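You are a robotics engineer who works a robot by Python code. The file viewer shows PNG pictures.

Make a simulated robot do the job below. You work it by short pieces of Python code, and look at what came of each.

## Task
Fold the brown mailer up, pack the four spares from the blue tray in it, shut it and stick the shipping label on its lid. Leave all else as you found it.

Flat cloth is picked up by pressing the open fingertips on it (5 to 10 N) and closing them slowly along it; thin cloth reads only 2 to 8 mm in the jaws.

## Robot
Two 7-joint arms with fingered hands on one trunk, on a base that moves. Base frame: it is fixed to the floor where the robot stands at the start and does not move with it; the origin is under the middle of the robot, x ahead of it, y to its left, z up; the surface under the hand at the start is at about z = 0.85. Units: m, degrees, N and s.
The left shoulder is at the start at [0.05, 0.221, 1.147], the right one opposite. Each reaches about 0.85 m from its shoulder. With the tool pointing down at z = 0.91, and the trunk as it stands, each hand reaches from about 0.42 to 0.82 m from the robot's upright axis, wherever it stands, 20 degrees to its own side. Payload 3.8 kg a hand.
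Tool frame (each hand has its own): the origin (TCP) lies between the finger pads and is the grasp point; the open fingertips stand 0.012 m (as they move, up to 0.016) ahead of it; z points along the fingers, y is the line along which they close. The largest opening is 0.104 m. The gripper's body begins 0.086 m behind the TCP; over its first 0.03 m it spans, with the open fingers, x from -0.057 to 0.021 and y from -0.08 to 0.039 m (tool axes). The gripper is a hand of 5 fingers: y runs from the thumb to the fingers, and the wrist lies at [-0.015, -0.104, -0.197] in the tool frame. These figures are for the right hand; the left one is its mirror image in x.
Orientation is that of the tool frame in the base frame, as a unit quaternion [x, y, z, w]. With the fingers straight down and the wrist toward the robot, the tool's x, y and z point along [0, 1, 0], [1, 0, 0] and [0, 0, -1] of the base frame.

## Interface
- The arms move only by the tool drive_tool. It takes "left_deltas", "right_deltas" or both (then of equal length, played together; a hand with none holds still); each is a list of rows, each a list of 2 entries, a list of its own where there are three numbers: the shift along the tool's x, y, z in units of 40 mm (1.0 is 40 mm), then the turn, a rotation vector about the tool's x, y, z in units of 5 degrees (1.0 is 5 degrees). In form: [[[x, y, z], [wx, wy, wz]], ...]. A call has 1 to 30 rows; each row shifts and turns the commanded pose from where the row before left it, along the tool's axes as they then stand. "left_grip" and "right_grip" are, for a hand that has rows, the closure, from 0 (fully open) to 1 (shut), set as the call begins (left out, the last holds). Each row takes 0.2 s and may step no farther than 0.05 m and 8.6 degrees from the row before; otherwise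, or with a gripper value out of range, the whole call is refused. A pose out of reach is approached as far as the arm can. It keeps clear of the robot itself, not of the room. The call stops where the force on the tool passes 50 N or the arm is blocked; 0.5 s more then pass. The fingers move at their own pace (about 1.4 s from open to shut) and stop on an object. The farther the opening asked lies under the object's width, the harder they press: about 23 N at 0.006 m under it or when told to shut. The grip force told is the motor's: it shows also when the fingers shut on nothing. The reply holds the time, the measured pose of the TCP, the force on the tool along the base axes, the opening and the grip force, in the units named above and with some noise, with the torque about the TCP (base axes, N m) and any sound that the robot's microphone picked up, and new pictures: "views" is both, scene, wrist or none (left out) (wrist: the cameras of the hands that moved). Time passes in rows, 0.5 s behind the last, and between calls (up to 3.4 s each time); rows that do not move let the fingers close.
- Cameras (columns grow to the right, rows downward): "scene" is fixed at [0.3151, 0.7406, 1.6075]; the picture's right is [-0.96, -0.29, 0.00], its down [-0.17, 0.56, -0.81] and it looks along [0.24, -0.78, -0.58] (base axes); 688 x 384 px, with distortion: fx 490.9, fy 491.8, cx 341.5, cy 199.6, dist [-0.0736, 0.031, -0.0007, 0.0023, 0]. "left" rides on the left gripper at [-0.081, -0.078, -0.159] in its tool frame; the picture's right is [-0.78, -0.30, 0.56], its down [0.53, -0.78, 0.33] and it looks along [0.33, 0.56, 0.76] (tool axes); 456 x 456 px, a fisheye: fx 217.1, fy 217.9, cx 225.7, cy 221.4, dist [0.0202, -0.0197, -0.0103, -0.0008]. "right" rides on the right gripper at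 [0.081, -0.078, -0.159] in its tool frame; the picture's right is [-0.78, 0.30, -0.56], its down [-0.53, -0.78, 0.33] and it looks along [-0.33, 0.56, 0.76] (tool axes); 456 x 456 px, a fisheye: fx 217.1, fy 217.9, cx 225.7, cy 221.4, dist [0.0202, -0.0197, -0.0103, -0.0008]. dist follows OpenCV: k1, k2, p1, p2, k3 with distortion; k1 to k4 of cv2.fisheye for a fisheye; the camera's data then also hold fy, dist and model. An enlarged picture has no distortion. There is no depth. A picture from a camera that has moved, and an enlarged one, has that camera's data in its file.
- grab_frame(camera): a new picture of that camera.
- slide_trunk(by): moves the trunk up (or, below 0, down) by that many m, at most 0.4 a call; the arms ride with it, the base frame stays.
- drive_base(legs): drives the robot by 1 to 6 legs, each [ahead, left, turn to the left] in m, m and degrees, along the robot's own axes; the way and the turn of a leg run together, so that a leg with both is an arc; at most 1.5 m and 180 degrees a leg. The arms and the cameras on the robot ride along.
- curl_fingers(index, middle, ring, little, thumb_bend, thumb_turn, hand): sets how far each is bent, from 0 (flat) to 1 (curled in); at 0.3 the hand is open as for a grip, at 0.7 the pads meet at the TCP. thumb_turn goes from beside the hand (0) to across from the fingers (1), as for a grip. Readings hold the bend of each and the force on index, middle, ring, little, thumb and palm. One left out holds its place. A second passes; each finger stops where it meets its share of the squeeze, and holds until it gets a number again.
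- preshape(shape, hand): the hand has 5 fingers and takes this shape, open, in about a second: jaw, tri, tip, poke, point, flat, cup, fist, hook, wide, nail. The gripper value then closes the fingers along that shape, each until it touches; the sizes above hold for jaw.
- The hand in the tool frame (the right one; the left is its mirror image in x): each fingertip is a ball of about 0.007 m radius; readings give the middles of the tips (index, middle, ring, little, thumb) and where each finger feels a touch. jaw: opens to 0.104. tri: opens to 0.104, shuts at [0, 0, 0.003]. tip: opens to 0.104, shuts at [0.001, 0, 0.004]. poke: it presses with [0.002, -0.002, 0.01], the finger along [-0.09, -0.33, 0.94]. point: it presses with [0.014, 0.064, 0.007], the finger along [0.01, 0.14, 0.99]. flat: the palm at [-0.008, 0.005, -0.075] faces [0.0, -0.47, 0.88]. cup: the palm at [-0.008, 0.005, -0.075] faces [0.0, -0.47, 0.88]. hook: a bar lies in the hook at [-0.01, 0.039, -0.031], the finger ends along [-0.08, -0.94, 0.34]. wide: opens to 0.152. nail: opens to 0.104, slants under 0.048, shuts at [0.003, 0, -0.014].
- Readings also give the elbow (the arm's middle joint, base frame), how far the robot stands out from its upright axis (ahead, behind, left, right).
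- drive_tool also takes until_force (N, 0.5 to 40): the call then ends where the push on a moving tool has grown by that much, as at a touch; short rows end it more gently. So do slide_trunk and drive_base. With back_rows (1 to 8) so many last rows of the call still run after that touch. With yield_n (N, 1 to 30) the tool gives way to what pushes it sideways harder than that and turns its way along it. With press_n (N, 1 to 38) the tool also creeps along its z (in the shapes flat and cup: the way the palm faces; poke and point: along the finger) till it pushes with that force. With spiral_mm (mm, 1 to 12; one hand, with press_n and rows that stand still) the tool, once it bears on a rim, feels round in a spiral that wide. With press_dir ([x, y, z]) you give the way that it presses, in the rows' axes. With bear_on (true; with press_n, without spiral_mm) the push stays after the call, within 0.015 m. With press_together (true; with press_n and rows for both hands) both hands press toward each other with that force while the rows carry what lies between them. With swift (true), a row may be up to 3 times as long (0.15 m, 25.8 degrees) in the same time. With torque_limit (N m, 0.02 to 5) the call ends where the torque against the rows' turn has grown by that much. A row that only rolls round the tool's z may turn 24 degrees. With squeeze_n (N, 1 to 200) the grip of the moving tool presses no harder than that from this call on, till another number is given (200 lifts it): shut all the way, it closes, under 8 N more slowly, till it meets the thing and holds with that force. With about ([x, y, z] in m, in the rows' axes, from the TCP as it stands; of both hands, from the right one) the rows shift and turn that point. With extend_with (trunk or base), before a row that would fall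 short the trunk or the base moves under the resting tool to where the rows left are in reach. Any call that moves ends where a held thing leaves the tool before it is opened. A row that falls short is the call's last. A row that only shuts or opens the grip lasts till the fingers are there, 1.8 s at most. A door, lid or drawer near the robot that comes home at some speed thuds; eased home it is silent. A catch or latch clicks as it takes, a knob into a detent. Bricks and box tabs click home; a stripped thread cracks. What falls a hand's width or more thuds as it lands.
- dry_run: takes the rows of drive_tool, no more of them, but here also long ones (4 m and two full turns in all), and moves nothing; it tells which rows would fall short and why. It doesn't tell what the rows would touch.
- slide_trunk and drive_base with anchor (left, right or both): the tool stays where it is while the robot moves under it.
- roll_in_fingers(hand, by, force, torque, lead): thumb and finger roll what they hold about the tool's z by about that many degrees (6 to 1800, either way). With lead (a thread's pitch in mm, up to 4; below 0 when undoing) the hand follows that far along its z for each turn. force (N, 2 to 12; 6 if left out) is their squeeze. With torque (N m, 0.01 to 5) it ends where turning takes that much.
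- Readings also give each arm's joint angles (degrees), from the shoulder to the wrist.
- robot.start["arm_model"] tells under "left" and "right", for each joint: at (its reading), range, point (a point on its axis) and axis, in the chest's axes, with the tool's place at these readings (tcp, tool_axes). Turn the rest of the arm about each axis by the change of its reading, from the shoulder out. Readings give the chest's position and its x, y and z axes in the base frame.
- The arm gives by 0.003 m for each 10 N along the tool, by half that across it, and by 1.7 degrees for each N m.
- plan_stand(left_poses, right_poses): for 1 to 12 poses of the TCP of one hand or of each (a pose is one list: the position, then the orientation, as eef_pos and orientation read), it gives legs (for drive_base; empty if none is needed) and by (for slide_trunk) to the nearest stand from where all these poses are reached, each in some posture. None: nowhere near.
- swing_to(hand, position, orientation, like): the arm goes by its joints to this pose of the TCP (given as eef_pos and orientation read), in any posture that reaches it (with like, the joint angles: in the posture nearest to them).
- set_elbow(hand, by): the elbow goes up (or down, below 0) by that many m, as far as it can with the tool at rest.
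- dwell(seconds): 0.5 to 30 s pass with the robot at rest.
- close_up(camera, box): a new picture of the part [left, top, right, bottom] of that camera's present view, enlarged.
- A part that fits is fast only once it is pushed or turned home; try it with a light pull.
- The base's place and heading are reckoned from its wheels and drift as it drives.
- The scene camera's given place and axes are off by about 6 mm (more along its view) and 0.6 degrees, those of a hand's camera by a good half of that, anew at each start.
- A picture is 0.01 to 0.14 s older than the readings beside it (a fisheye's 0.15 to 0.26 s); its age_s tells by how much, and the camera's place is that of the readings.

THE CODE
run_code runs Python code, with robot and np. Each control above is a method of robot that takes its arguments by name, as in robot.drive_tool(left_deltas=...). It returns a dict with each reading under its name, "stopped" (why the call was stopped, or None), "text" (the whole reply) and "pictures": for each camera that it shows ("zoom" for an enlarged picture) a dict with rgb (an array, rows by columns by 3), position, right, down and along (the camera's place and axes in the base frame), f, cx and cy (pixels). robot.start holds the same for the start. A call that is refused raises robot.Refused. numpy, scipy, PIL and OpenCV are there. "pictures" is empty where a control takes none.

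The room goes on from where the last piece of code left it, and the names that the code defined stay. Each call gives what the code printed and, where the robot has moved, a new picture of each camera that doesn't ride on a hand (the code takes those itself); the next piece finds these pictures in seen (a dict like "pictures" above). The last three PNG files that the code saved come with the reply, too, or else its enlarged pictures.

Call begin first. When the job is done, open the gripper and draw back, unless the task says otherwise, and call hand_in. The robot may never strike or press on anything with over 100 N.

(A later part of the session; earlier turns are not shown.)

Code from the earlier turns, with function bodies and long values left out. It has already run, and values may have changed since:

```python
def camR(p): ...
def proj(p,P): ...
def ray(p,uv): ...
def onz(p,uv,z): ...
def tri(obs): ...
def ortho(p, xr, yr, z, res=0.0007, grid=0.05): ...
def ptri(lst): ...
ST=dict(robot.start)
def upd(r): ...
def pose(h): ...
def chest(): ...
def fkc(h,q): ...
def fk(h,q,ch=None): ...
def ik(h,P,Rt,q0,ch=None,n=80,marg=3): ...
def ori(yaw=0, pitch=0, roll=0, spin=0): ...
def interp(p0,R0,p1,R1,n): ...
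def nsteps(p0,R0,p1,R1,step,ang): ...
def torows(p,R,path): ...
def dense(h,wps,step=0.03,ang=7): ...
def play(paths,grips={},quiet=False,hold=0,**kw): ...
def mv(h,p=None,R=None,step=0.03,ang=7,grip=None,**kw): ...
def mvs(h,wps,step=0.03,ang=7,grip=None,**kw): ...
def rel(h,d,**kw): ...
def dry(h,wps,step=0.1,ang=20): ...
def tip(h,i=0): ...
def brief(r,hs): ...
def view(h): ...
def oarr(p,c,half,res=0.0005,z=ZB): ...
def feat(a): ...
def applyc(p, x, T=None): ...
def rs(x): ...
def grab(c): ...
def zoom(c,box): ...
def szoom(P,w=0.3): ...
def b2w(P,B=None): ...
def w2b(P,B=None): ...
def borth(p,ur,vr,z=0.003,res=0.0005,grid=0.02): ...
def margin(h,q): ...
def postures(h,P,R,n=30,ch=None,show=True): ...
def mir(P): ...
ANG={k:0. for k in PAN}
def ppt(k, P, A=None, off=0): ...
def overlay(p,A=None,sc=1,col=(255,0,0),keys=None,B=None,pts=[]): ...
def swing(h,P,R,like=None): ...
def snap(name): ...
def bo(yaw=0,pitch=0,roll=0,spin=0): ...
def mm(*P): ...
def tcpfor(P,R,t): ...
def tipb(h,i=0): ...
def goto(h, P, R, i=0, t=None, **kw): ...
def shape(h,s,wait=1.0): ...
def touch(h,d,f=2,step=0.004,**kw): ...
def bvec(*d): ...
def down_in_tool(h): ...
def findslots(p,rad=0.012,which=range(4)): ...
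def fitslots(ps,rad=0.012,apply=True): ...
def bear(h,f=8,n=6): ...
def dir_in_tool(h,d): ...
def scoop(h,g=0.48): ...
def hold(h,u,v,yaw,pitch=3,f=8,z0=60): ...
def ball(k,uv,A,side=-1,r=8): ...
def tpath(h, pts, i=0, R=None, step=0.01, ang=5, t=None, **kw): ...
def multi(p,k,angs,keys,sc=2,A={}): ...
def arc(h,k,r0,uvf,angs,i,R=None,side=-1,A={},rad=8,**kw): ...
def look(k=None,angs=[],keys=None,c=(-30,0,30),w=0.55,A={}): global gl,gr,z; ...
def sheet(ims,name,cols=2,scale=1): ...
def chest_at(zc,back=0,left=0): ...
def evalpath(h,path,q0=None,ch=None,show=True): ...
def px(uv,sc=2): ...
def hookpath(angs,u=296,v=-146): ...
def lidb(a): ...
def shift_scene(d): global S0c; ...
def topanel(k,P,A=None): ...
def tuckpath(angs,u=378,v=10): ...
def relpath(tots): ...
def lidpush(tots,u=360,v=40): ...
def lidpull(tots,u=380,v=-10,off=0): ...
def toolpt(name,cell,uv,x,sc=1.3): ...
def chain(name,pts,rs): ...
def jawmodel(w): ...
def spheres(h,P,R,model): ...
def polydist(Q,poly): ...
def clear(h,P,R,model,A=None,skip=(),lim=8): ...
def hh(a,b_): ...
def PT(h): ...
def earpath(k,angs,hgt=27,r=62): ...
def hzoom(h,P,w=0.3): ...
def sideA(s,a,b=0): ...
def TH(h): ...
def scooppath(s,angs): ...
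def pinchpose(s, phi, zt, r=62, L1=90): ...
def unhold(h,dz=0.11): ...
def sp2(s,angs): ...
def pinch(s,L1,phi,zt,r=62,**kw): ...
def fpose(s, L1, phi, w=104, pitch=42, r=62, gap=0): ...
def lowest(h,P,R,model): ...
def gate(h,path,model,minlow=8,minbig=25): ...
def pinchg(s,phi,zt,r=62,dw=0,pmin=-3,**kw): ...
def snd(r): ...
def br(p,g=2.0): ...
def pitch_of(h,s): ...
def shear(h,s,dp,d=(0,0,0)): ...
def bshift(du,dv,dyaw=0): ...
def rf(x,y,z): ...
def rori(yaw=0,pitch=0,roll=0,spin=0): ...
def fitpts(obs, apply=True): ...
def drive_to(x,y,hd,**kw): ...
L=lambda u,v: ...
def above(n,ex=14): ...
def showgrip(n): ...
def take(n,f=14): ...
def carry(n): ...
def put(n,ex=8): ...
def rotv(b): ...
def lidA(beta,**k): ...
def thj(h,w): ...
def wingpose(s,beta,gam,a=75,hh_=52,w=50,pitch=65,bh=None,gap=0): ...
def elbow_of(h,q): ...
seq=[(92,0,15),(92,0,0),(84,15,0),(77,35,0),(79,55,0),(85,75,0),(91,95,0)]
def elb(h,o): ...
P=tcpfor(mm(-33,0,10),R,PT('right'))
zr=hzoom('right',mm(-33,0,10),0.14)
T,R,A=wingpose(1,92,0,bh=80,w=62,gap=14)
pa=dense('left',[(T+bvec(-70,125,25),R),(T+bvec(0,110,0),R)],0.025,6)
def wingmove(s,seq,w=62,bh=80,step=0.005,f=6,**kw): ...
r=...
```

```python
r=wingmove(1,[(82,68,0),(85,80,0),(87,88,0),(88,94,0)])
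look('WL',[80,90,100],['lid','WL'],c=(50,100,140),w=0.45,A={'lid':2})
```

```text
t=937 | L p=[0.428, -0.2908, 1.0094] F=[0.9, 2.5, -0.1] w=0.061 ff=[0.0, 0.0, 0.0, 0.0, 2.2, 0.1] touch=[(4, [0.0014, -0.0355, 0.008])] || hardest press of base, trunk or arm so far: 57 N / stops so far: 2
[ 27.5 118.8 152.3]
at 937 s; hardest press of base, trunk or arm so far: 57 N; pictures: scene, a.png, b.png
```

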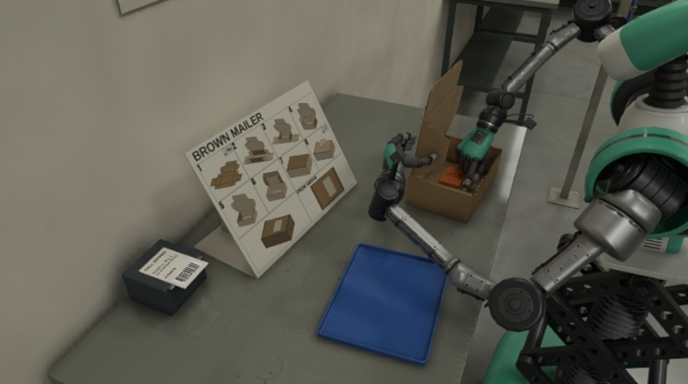

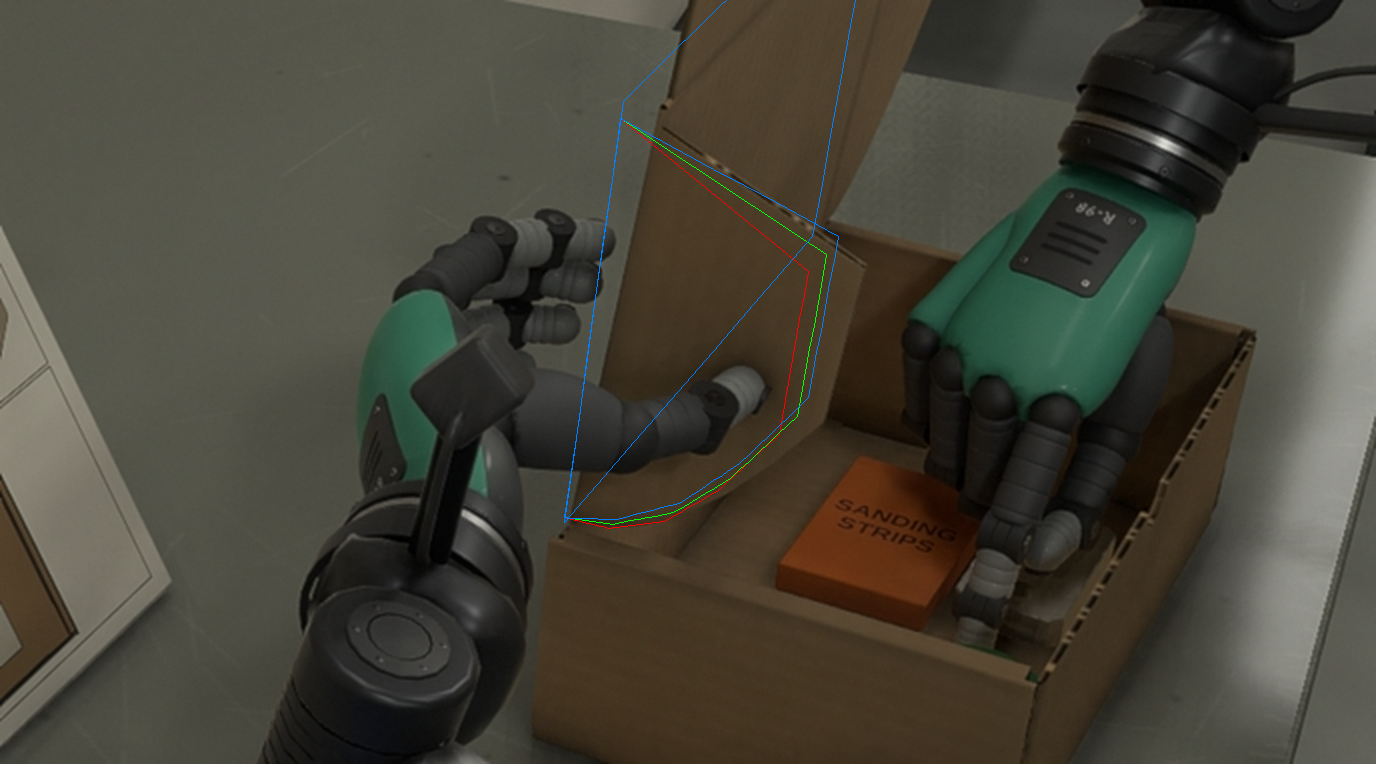

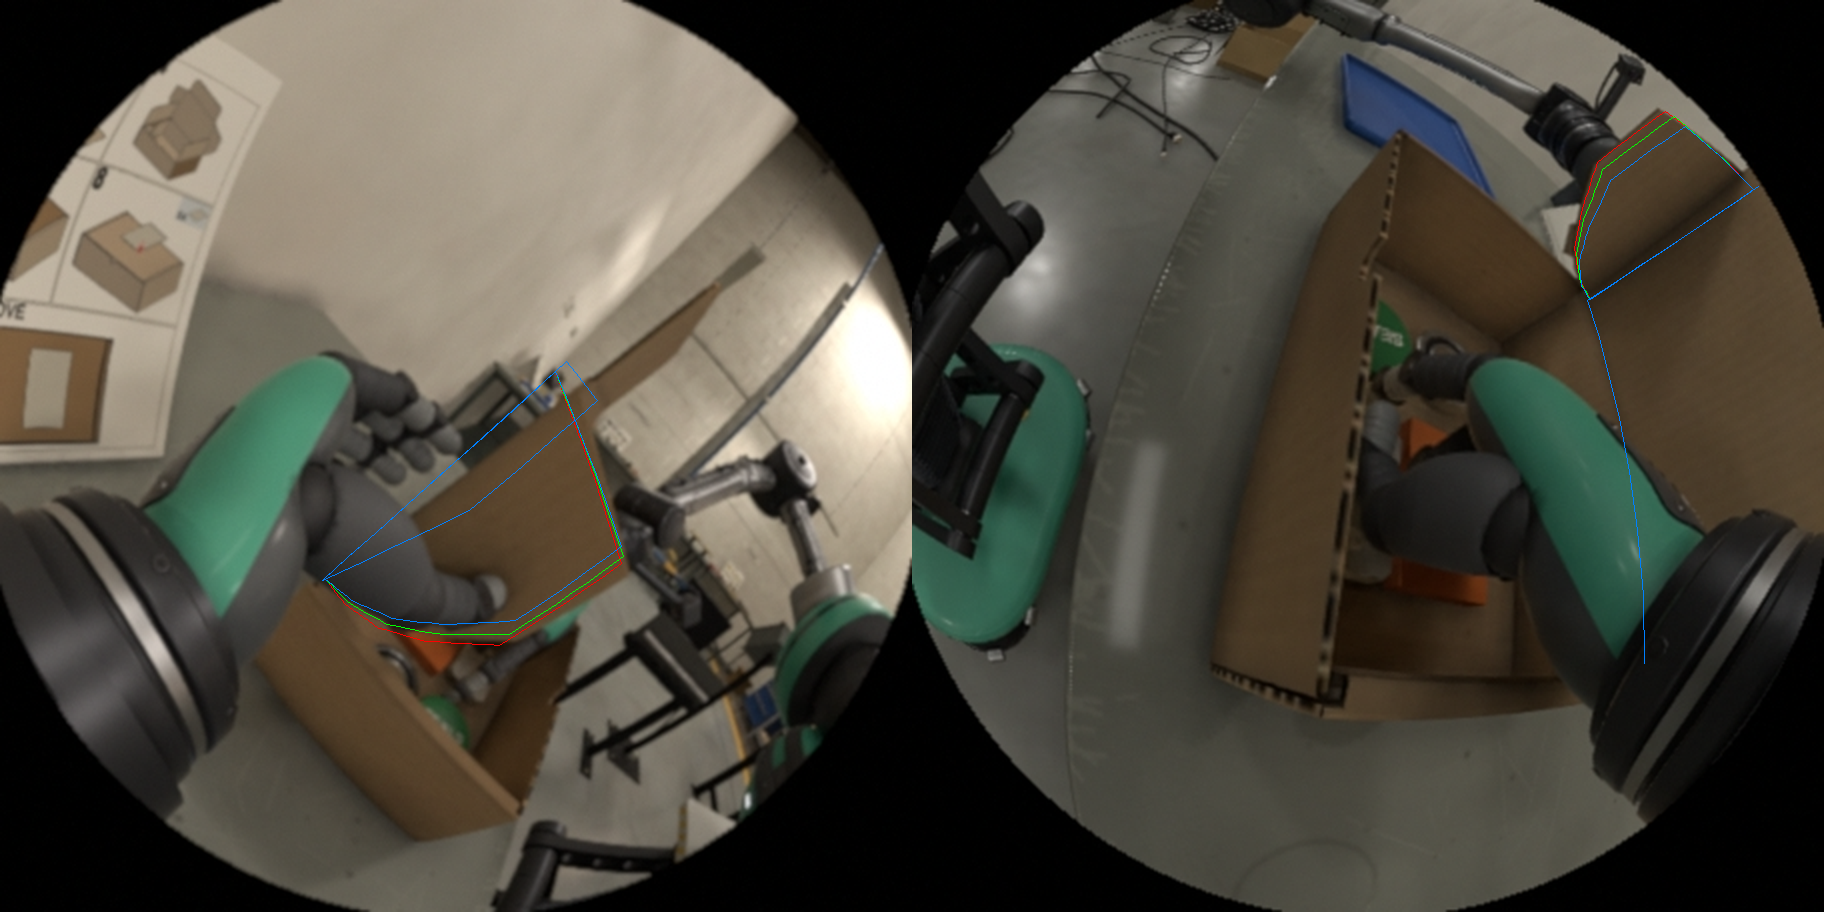

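```python
p,R=pose('left')
for d in (6,6,8,10):
    r=rel('left',bvec(d*0.25,d,0),quiet=True,hold=3);print(tipb('left',4),ST['left_mean force'],ST['left_finger forces'][4])
rel('left',bvec(10,70,10),quiet=True)
look('WL',[50,60,70],['lid','WL'],c=(50,100,140),w=0.45,A={'lid':0})
```

```text
[ 28.4 122.5 153.8] [0.71, 1.38, 0.13] 1.5
[ 29.6 130.2 155.5] [0.74, 1.05, 0.17] 1.3
[ 30.8 137.2 155.2] [0.21, 0.69, 0.23] 0.6
[ 33.9 146.  155.3] [-0.13, 0.07, -0.45] 0.1
at 942 s; hardest press of base, trunk or arm so far: 57 N; pictures: scene, a.png, b.png
```

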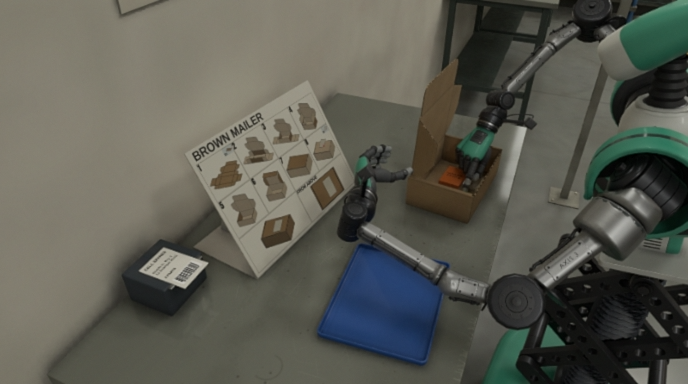

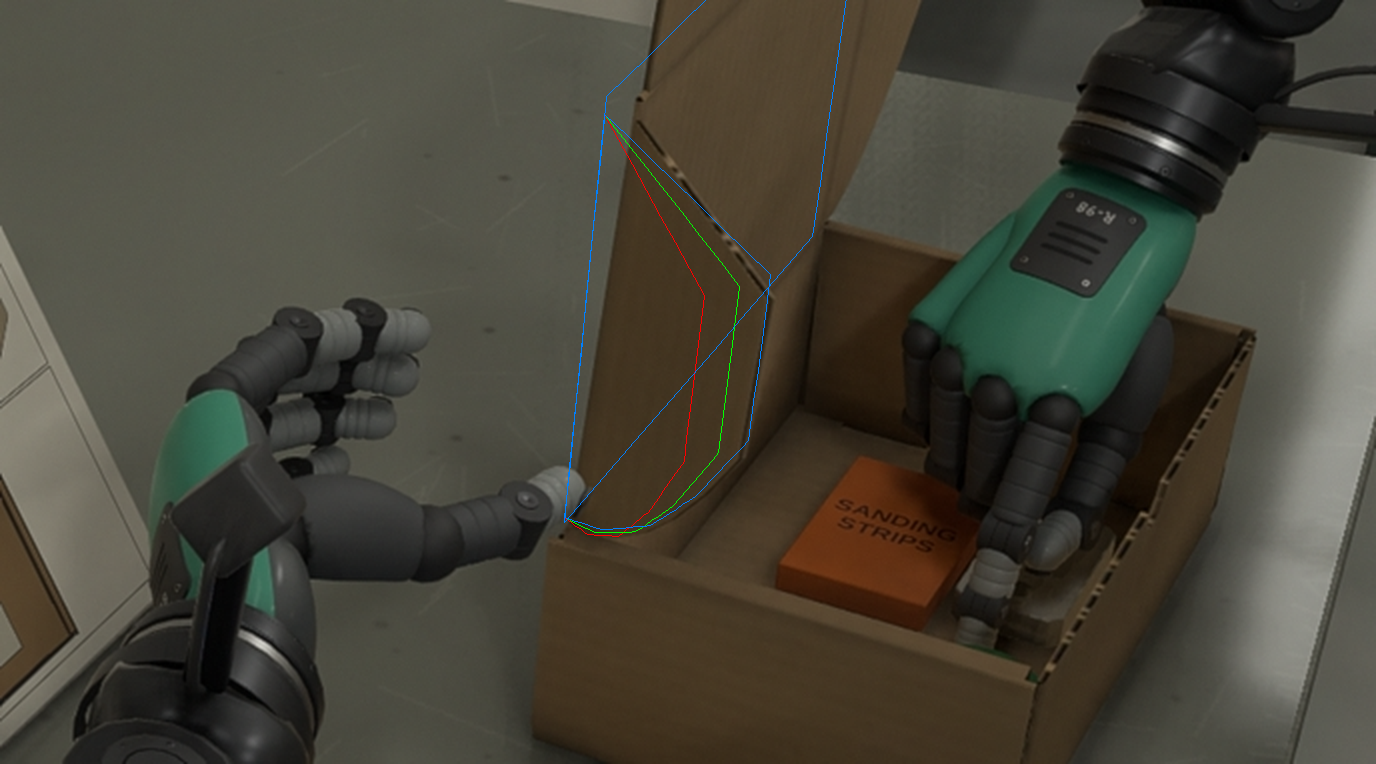

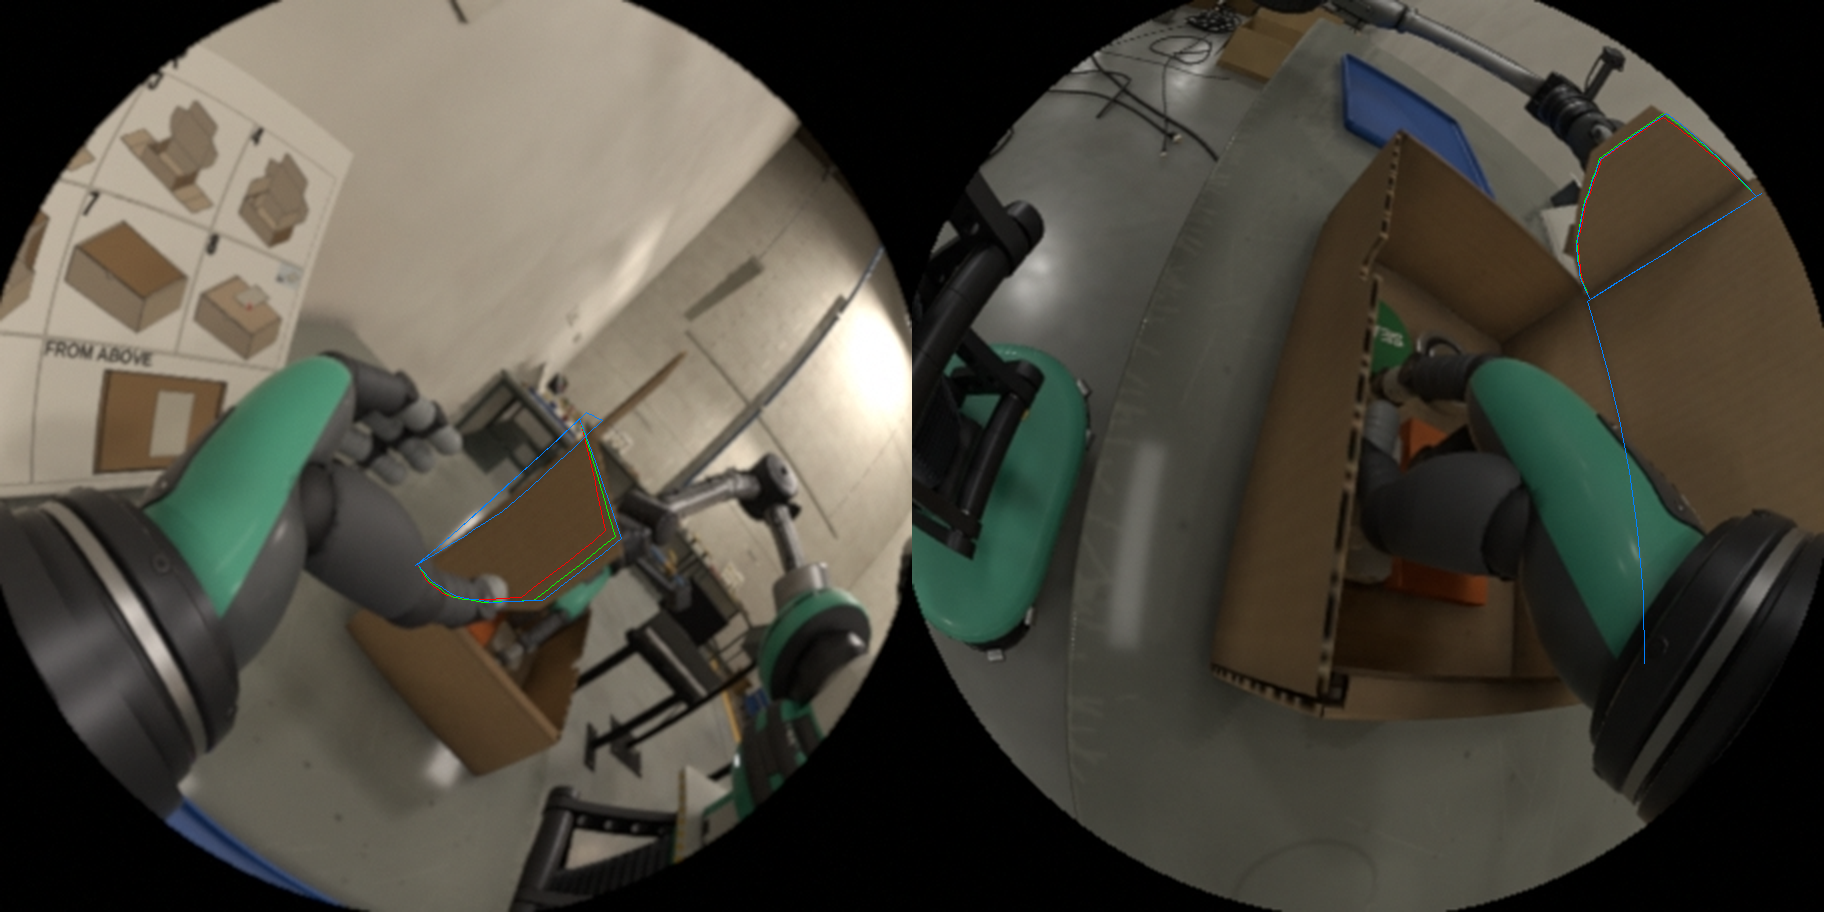

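```python
ANG.update(lid=4,WL=62)
unhold('right',0.13)
mv('right',mm(-40,-290,200),bo(85,25),quiet=True);print(ST['right_joint angles'],w2b(ST['right_elbow']))
shape('right','jaw',0);play({'right':[]},{'right':1-62/104},hold=4,quiet=True)
mvs('left',[(mm(30,270,190),rotv(50)*bo(-90,50)),(mm(-50,230,200),bo(-78,5))],quiet=True)
shape('left','point');print(ST['left_joint angles'])
R=bo(-78,0)
for P in (mm(-45,60,190),mm(-33,-2,110),mm(-33,-2,10)):print(clear('left',tcpfor(P,R,PT('left')),R,'point',lim=15),clear('left',tcpfor(P,R,PT('left')),R,'point',lidA(72),lim=15))
T,R,A=wingpose(-1,86,0,bh=80,w=62,gap=14)
pa=dense('right',[(T+bvec(-70,-125,25),R),(T+bvec(0,-110,0),R)],0.025,6)+[wingpose(-1,b,g,bh=80,w=62)[:2] for b,g in[(86,0),(78,40),(86,94)]]
o=evalpath('right',pa);print(elb('right',o)[[0,-4,-1]])
```

```text
[-26.2, 89.2, 45.4, 102.1, 150.3, -80.0, -73.0] [-0.362  -0.5102  0.2801]
[47.2, 62.8, -8.3, 118.2, 110.4, -93.1, -30.8]
[] ['tuck-palm0 0']
[] ['lid-palm0 13', 'WL-palm0 13']
['base-idxE 0', 'WL-flangeE 4', 'table-idxE 3'] ['base-idxE 0', 'WL-flange1 -20', 'table-idxE 3']
  maxerr 0.132 minmargin 3 first [-28.  93.  44.  99. 155. -80. -72.] last [-63. 106.  66. 112. 161. -33.   1.] err [0.    0.    0.    0.006 0.017 0.029 0.04  0.051 0.061 0.071 0.079 0.088 0.095 0.101 0.107 0.113 0.119 0.126 0.132 0.122 0.112 0.106]
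[[-353. -505.  293.]
 [-282. -486.  302.]
 [-284. -487.  300.]]
at 957 s; hardest press of base, trunk or arm so far: 57 N; pictures: scene
```

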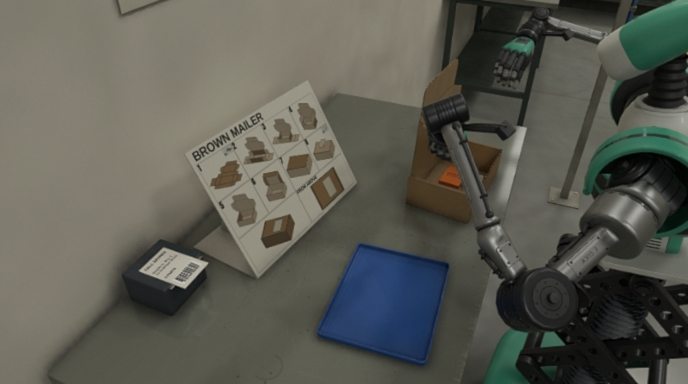

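```python
upd(robot.set_elbow(hand='right',by=-0.15));print(ST['right_joint angles'],w2b(ST['right_elbow']))
def mind(h,P,R,model,A,skip=()):
    c=clear(h,P,R,model,A,skip=skip,lim=40);v=[(float(x.split()[1]),x) for x in c];return min(v) if v else (40,'')
res=[]
for yaw in (-50,-60,-70,-80):
  for pt in (0,-5,-10):
    for spin in (0,8,15):
        R=rotv(-spin)*bo(yaw,pt);P=tcpfor(mm(-33,-2,10),R,PT('left'))
        m=min(mind('left',P,R,'point',lidA(b),skip=(('base',None),('table',None))) for b in (68,86))
        q,e=ik('left',P,R,np.array([40,47,-42,126,68,-69,-13.]));res.append((m[0],m[1],yaw,pt,spin,round(margin('left',q).min()),round(e,3)))
for x in sorted(res,reverse=True)[:10]:print(x)
pa=dense('right',[(T+bvec(-70,-125,25),wingpose(-1,86,0,bh=80)[1]),(T+bvec(0,-110,0),wingpose(-1,86,0,bh=80)[1])],0.025,6)+[wingpose(-1,b,g,bh=80,w=62)[:2] for b,g in[(86,0),(78,40),(86,94)]]
o=evalpath('right',pa);print(elb('right',o)[[0,-4,-1]])
```

```text
[31.7, 53.1, 14.7, 102.1, 119.7, -103.4, -49.9] [-0.3003 -0.4547  0.1363]
(9.0, 'WL-flange0 9', -80, -10, 8, 21, np.float64(0.0))
(5.0, 'WL-flange0 5', -70, -10, 0, 23, np.float64(0.0))
(4.0, 'F-thumb0 4', -80, 0, 15, 15, np.float64(0.0))
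(4.0, 'F-thumb0 4', -80, -5, 15, 15, np.float64(0.0))
(4.0, 'F-thumb0 4', -80, -10, 15, 16, np.float64(0.0))
(1.0, 'F-thumb0 1', -70, -10, 8, 16, np.float64(0.0))
(-0.0, 'F-thumb1 -0', -60, -10, 0, 18, np.float64(0.0))
(0.0, 'F-thumb0 0', -70, -5, 8, 15, np.float64(0.0))
(-2.0, 'F-thumb0 -2', -70, 0, 8, 14, np.float64(0.0))
(-3.0, 'WL-flange0 -3', -80, -5, 8, 20, np.float64(0.0))
  maxerr 0.000 minmargin 12 first [  34.   53.   12.   99.  121. -103.  -47.] last [ 33.  35. -13.  92. 124. -66.   8.] err 
[[-293. -452.  134.]
 [-185. -378.  146.]
 [-266. -378.   68.]]
at 959 s; hardest press of base, trunk or arm so far: 57 N; pictures: scene
```

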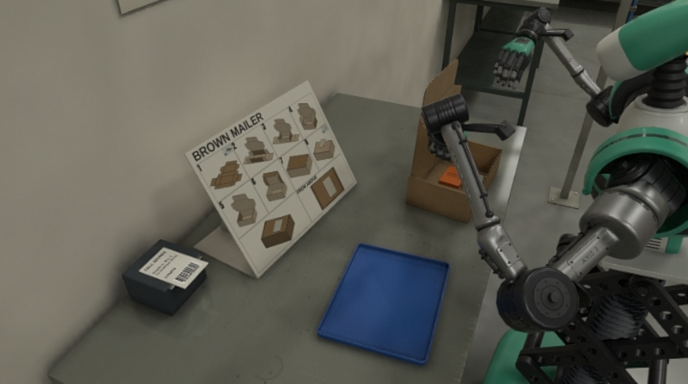

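```python
R=rotv(-7)*bo(-79,-8)
pts=[mm(-55,60,185),mm(-45,0,120),mm(-35,-1,60),mm(-34,-1,17)]
print([clear('left',tcpfor(P,R,PT('left')),R,'point',lim=10) for P in pts])
tpath('left',pts[:3],0,R,step=0.02,quiet=True)
r=goto('left',pts[3],R,quiet=True,step=0.006,until_force=2);print(tipb('left'))
touch('left',[0,0,-0.012],2,quiet=True);bear('left',12);print(tipb('left'))
T,R,A=wingpose(-1,86,0,bh=80,w=62,gap=14)
pa=dense('right',[(T+bvec(-70,-125,25),R),(T+bvec(0,-110,0),R)],0.025,6);gate('right',pa,jawmodel(62),60,60)
print(set(sum([clear('right',P_,R_,jawmodel(62),A,lim=15) for P_,R_ in pa],[])))
play({'right':pa});print(ST['right_joint angles'],w2b(ST['right_elbow']))
look(None,keys=['base','lid','WR','WL','R1'],c=(50,-100,140),w=0.5)
```

```text
[[], [], [], ['base-idxE 7']]
[-34.8  -1.9  17.3]
t=966 | L p=[0.3242, -0.31, 0.8684] F=[0.1, 0.8, 0.3] w=0.0958 ff=[0.4, 0.0, 0.0, 0.0, 0.0, 0.0] touch=[(0, [-0.0159, 0.0651, 0.006])] || hardest press of base, trunk or arm so far: 57 N / stops so far: 2 / stopped in row 3 (left hand): the force on the tool changed by as much as was asked; the commanded pose now lies on the row's line, as far along as the tool got
t=967 | L p=[0.324, -0.3094, 0.8654] F=[0.5, 3.0, 10.7] w=0.0001 ff=[10.8, 0.0, 0.0, 0.0, 0.1, 0.0] touch=[(0, [-0.0177, 0.0678, 0.0047])] || hardest press of base, trunk or arm so far: 57 N / stops so far: 2
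[-36.1  -1.9   9. ]
set()
t=972 | R p=[0.4165, -0.6648, 1.0142] F=[-0.1, 0.6, -0.6] w=0.0614 ff=[0.0, 0.0, 0.1, 0.0, 0.2, 0.0] || hardest press of base, trunk or arm so far: 57 N / stops so far: 2
[61.5, 35.2, -15.7, 41.4, 126.1, -94.2, -6.0] [-0.181  -0.3728  0.1501]
at 972 s; hardest press of base, trunk or arm so far: 57 N; pictures: scene, a.png, b.png
```

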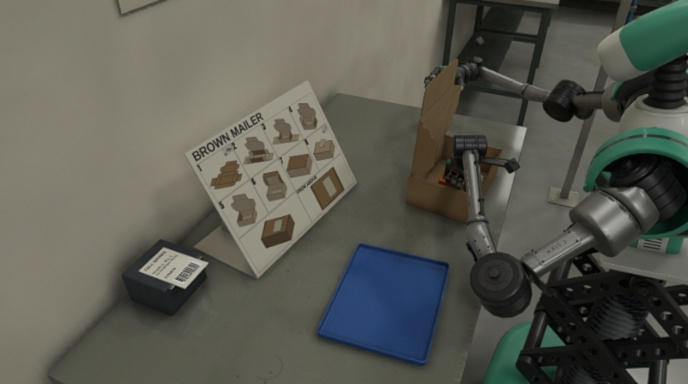

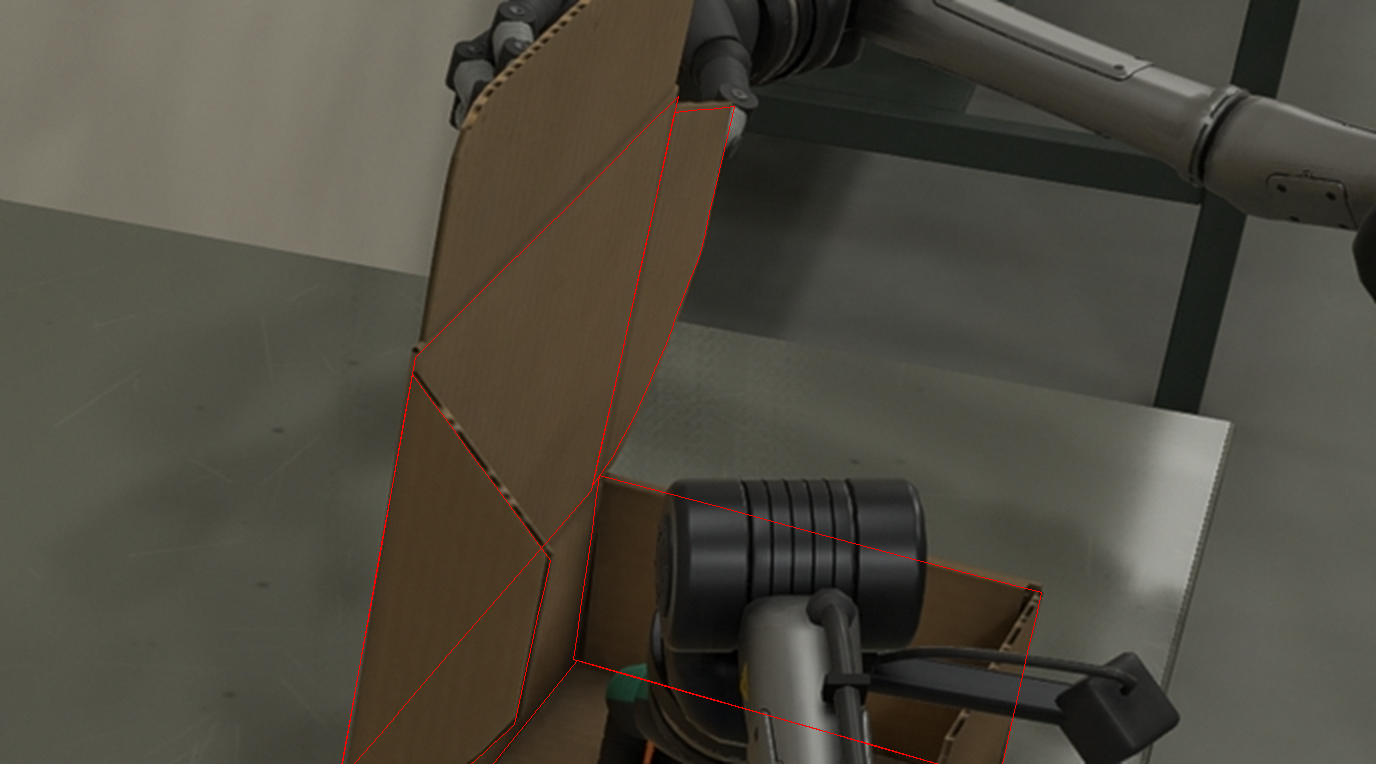

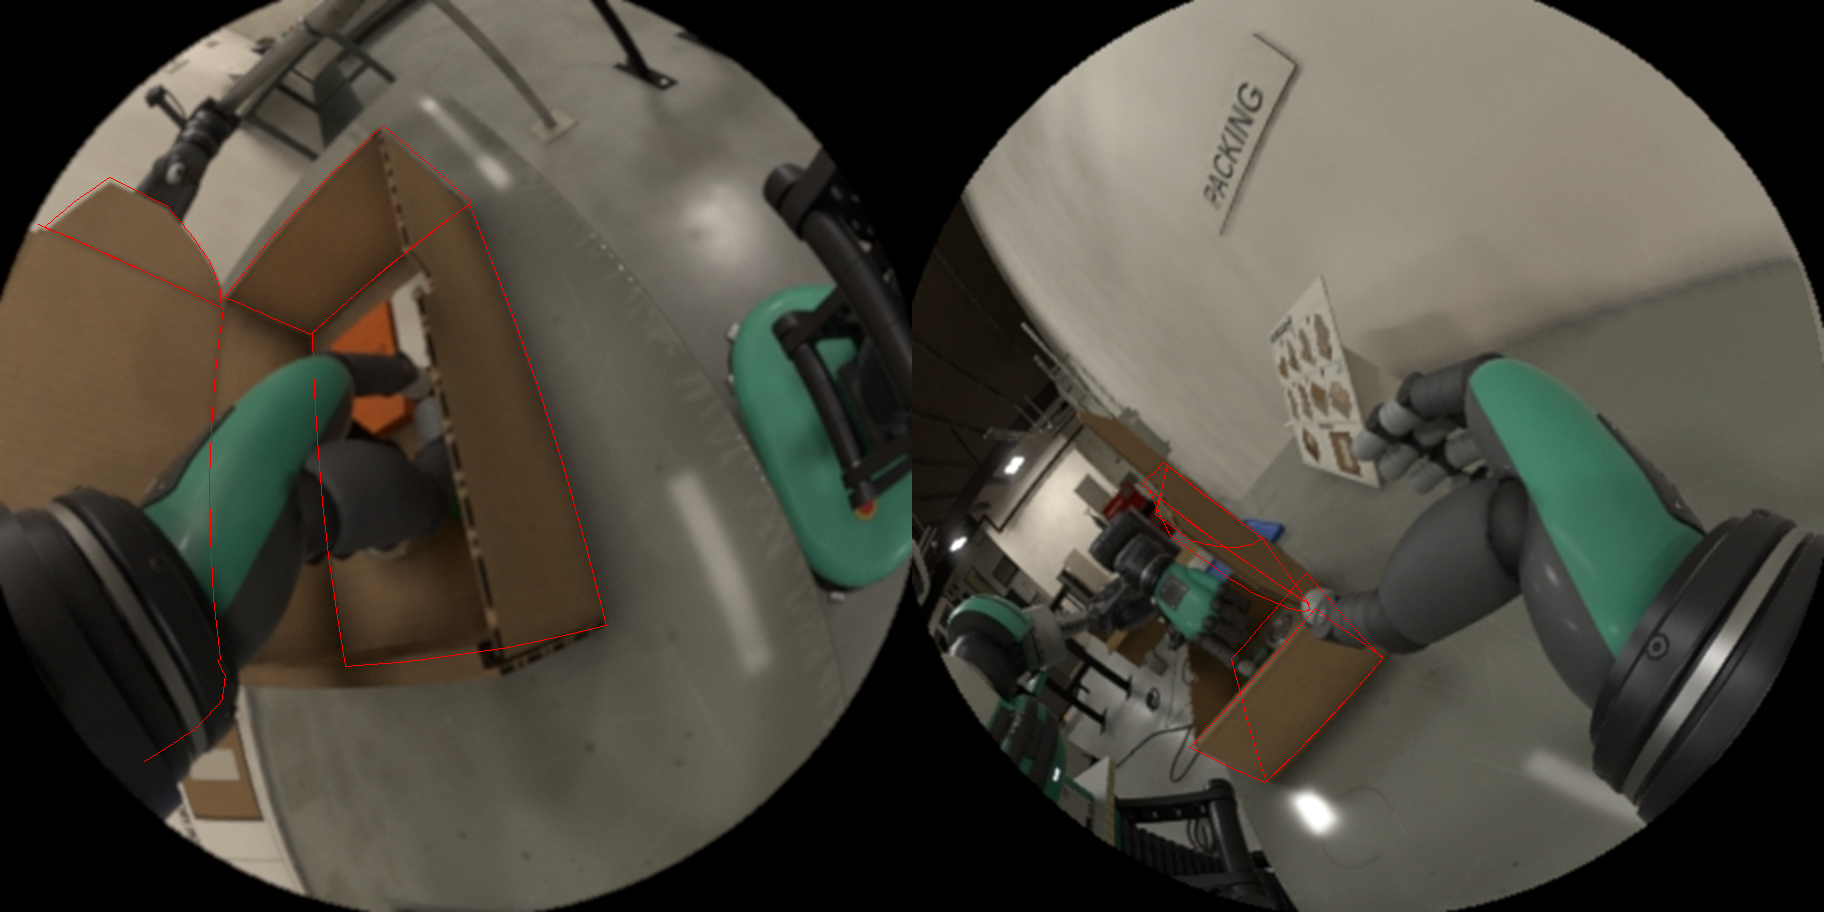

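```python
r=wingmove(-1,[(86,0,14)],step=0.012,f=3)
if not r['stopped']:
    r=wingmove(-1,[(86,0,0),(82,12,0),(78,26,0),(77,40,0),(78,55,0)]);print(ST['left_force'])
if not r['stopped']:
    r=wingmove(-1,[(80,68,0),(83,80,0),(85,88,0),(86,94,0)]);print(ST['left_force'])
look('WR',[80,90,100],['lid','WR'],c=(50,-100,140),w=0.45,A={'lid':7})
```

```text
t=977 | R p=[0.4376, -0.5565, 1.0168] F=[0.4, 0.4, -0.8] w=0.0614 ff=[0.0, 0.0, 0.1, 0.0, 0.0, 0.0] || hardest press of base, trunk or arm so far: 57 N / stops so far: 2
[  97.5 -165.2  160.1]
t=981 | R p=[0.3751, -0.5267, 1.0022] F=[1.0, -2.6, 0.3] w=0.0628 ff=[0.1, 0.1, 0.1, 0.0, 2.2, 0.0] touch=[(4, [0.0041, -0.0455, 0.0118])] || hardest press of base, trunk or arm so far: 57 N / stops so far: 2
[  28.3 -151.4  145.1]
[-2.7, 3.2, 11.8]
t=983 | R p=[0.3759, -0.4948, 1.0088] F=[0.6, -1.9, 0.1] w=0.063 ff=[0.0, 0.1, 0.0, 0.0, 1.9, 0.1] touch=[(4, [0.0005, -0.0358, 0.0093])] || hardest press of base, trunk or arm so far: 57 N / stops so far: 2
[  23.  -119.2  152.4]
[-1.4, 1.7, 12.2]
at 983 s; hardest press of base, trunk or arm so far: 57 N; pictures: scene, a.png, b.png
```

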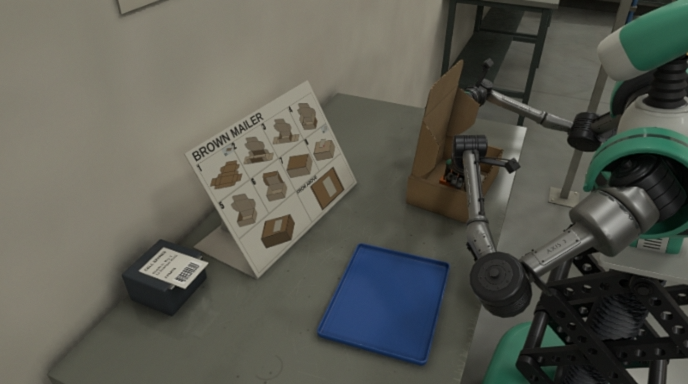

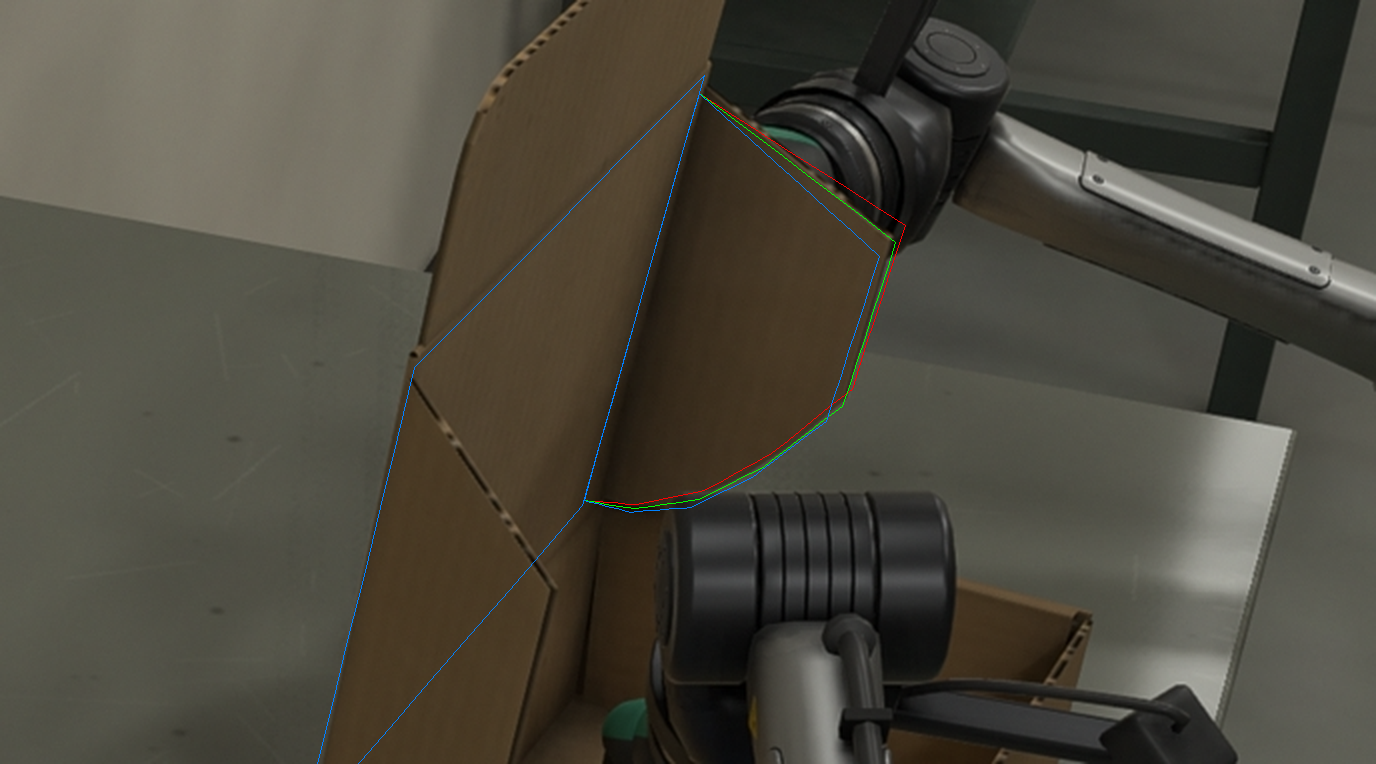

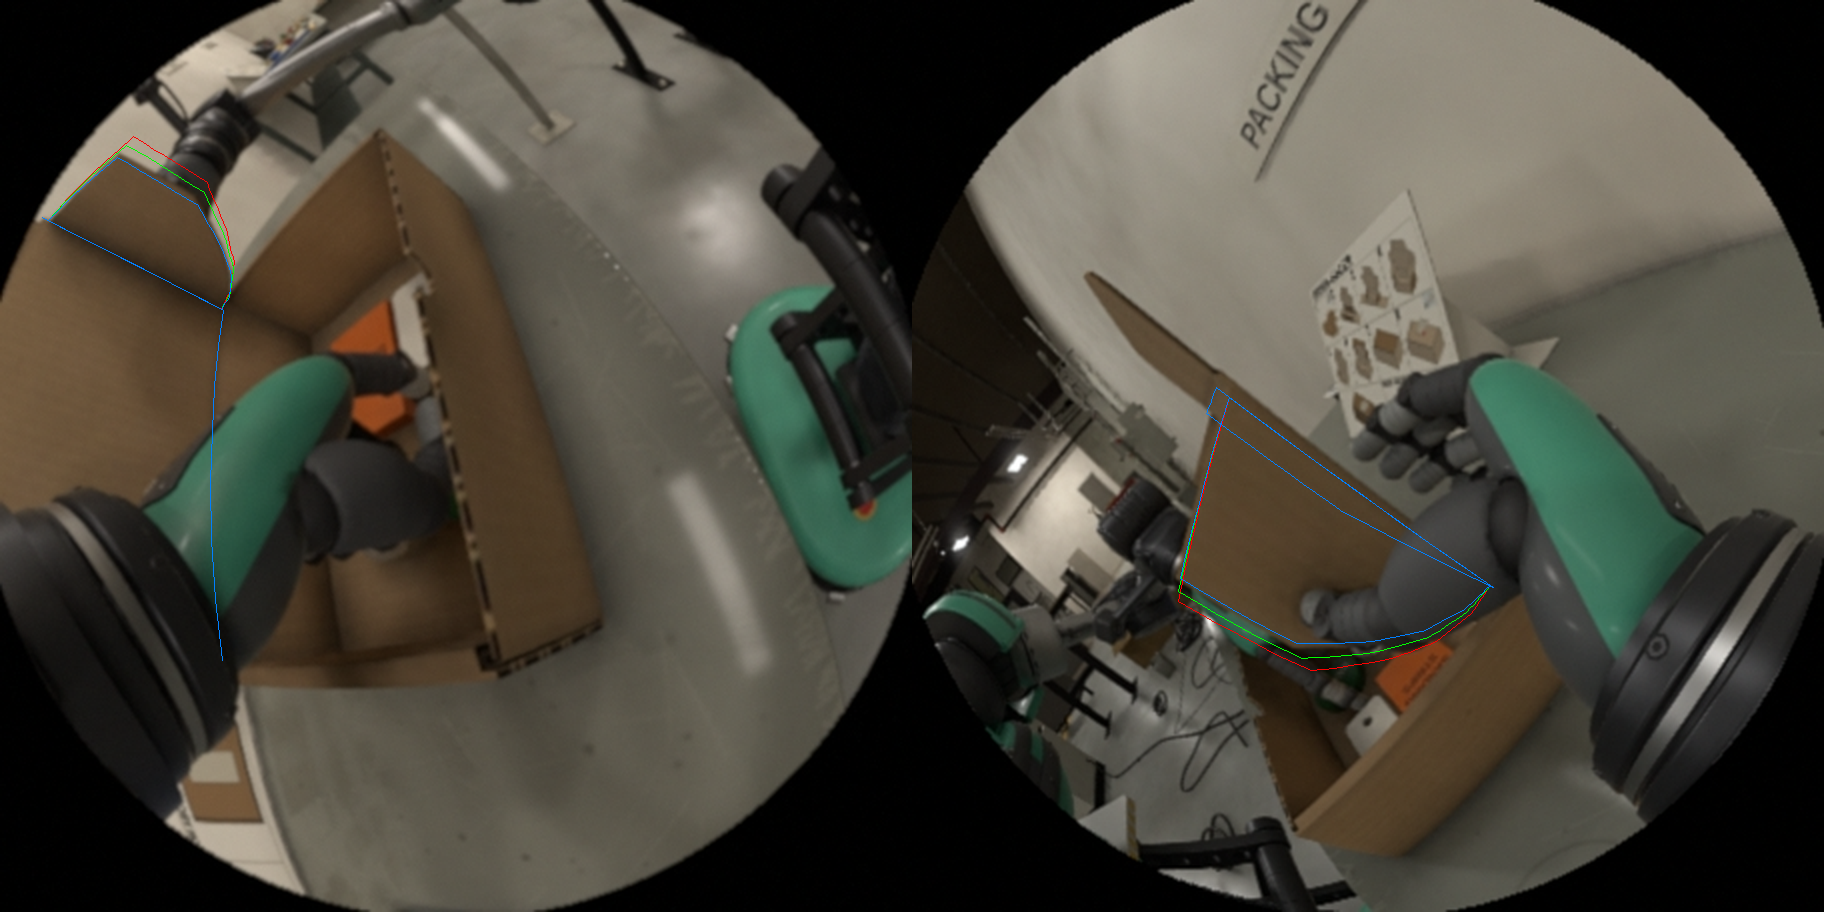

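```python
rel('right',bvec(10,-35,0),step=0.008,quiet=True);rel('right',bvec(5,-50,20),quiet=True)
ANG.update(lid=5,WR=62)
p,R=pose('left');mvs('left',[(p+[0,0,0.03],R),(p+bvec(-10,0,105),R)],step=0.012,quiet=True)
mv('left',mm(-60,240,205),bo(-80,10),quiet=True)
shape('left','jaw',0)
W=50;play({'left':[],'right':[]},{'left':1-W/104,'right':1-W/104},hold=5,quiet=True)
def closepose(s,b,out=0,g=91,pt=60,hh_=47):
    T,R,A=wingpose(s,b,g,a=104,hh_=hh_,w=W,pitch=pt);return T+bvec(0,s*out,0),R,A
for s,h in((1,'left'),(-1,'right')):
    print(ST[h+'_fingertips'],ST[h+'_grip_width'])
    for b in (88,70,55,45):
        T,R,A=closepose(s,b);print(b,[topanel('lid',T+R.apply(ST[h+'_fingertips'][i]),A).tolist() for i in(0,1,2,4)],lowest(h,T,R,jawmodel(W)),clear(h,T,R,jawmodel(W),A))
for s,h in((1,'left'),(-1,'right')):
    T,R,A=closepose(s,88,70);pa=dense(h,[(T+bvec(0,s*40,10),R),(T,R)],0.025,6);gate(h,pa,jawmodel(W),60,60)
    print(set(sum([clear(h,P_,R_,jawmodel(W),lim=15) for P_,R_ in pa],[])))
    o=evalpath(h,pa+[closepose(s,b)[:2] for b in(88,70,55,45)]);print(elb(h,o)[[-4,-1]])
    play({h:pa});print(ST[h+'_joint angles'])
look(None,keys=['base','lid','WR','WL','L1','R1'],c=(30,0,140),w=0.6)
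```

```text
[[-0.0068, 0.0316, 0.004], [0.011, 0.032, 0.0045], [0.0278, 0.033, -0.0006], [0.0422, 0.0354, -0.0116], [0.0, -0.0333, 0.0027]] 0.0499
88 [[272.8, 88.5, -8.3], [255.0, 87.9, -8.4], [238.2, 91.8, -11.8], [266.0, 122.1, 47.3]] (np.float64(123.0), np.float64(123.0)) ['lid-midE 1', 'WL-thumbE -0']
70 [[272.8, 88.5, -8.3], [255.0, 87.9, -8.4], [238.2, 91.8, -11.8], [266.0, 122.1, 47.3]] (np.float64(115.0), np.float64(115.0)) ['lid-midE 1', 'WL-thumbE 0']
55 [[272.8, 88.5, -8.3], [255.0, 87.9, -8.4], [238.2, 91.8, -11.8], [266.0, 122.1, 47.3]] (np.float64(102.0), np.float64(102.0)) ['lid-midE 1', 'WL-thumbE -0']
45 [[272.8, 88.5, -8.3], [255.0, 87.9, -8.4], [238.2, 91.8, -11.8], [266.0, 122.1, 47.3]] (np.float64(91.0), np.float64(91.0)) ['lid-idxE 1', 'WL-thumbE 0']
[[0.0064, 0.0321, 0.0042], [-0.011, 0.0315, 0.004], [-0.0267, 0.0329, 0.0001], [-0.0429, 0.0338, -0.0115], [0.0005, -0.0332, 0.0033]] 0.0507
88 [[272.4, -88.1, -8.6], [255.0, -88.6, -8.2], [239.3, -91.2, -11.4], [266.5, -121.5, 47.5]] (np.float64(123.0), np.float64(123.0)) ['lid-idxE 1', 'WR-thumbE -0']
70 [[272.4, -88.1, -8.6], [255.0, -88.6, -8.2], [239.3, -91.2, -11.4], [266.5, -121.5, 47.5]] (np.float64(115.0), np.float64(115.0)) ['lid-midE 1', 'WR-thumbE -0']
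55 [[272.4, -88.1, -8.6], [255.0, -88.6, -8.2], [239.3, -91.2, -11.4], [266.5, -121.5, 47.5]] (np.float64(102.0), np.float64(102.0)) ['lid-midE 1', 'WR-thumbE -0']
45 [[272.4, -88.1, -8.6], [255.0, -88.6, -8.2], [239.3, -91.2, -11.4], [266.5, -121.5, 47.5]] (np.float64(91.0), np.float64(91.0)) ['lid-idxE 1', 'WR-thumbE -0']
set()
  maxerr 0.000 minmargin 24 first [ 42.  67.  -6. 115. 119. -89. -35.] last [ 26.  40. -13. 101. 132. -67. -29.] err 
[[-243.  413.  107.]
 [-299.  409.   67.]]
t=998 | L p=[0.4436, -0.2161, 1.0343] F=[-0.7, 0.5, 0.1] w=0.0499 ff=[0.1, 0.0, 0.0, 0.1, 0.0, 0.0] || hardest press of base, trunk or arm so far: 57 N / stops so far: 2
[42.5, 46.7, -21.4, 83.2, 138.1, -73.8, 11.0]
set()
  maxerr 0.000 minmargin 30 first [ 40.  42. -10.  79. 131. -81.  10.] last [ 24.  33.  -5. 101. 125. -74. -25.] err 
[[-245. -384.   87.]
 [-301. -372.   46.]]
t=999 | R p=[0.3605, -0.5635, 1.0329] F=[0.8, 0.1, 0.8] w=0.0507 ff=[0.0, 0.1, 0.0, 0.0, 0.0, 0.0] || hardest press of base, trunk or arm so far: 57 N / stops so far: 2
[39.3, 40.7, -11.4, 81.8, 130.3, -79.9, 14.6]
at 999 s; hardest press of base, trunk or arm so far: 57 N; pictures: scene, a.png, b.png
```

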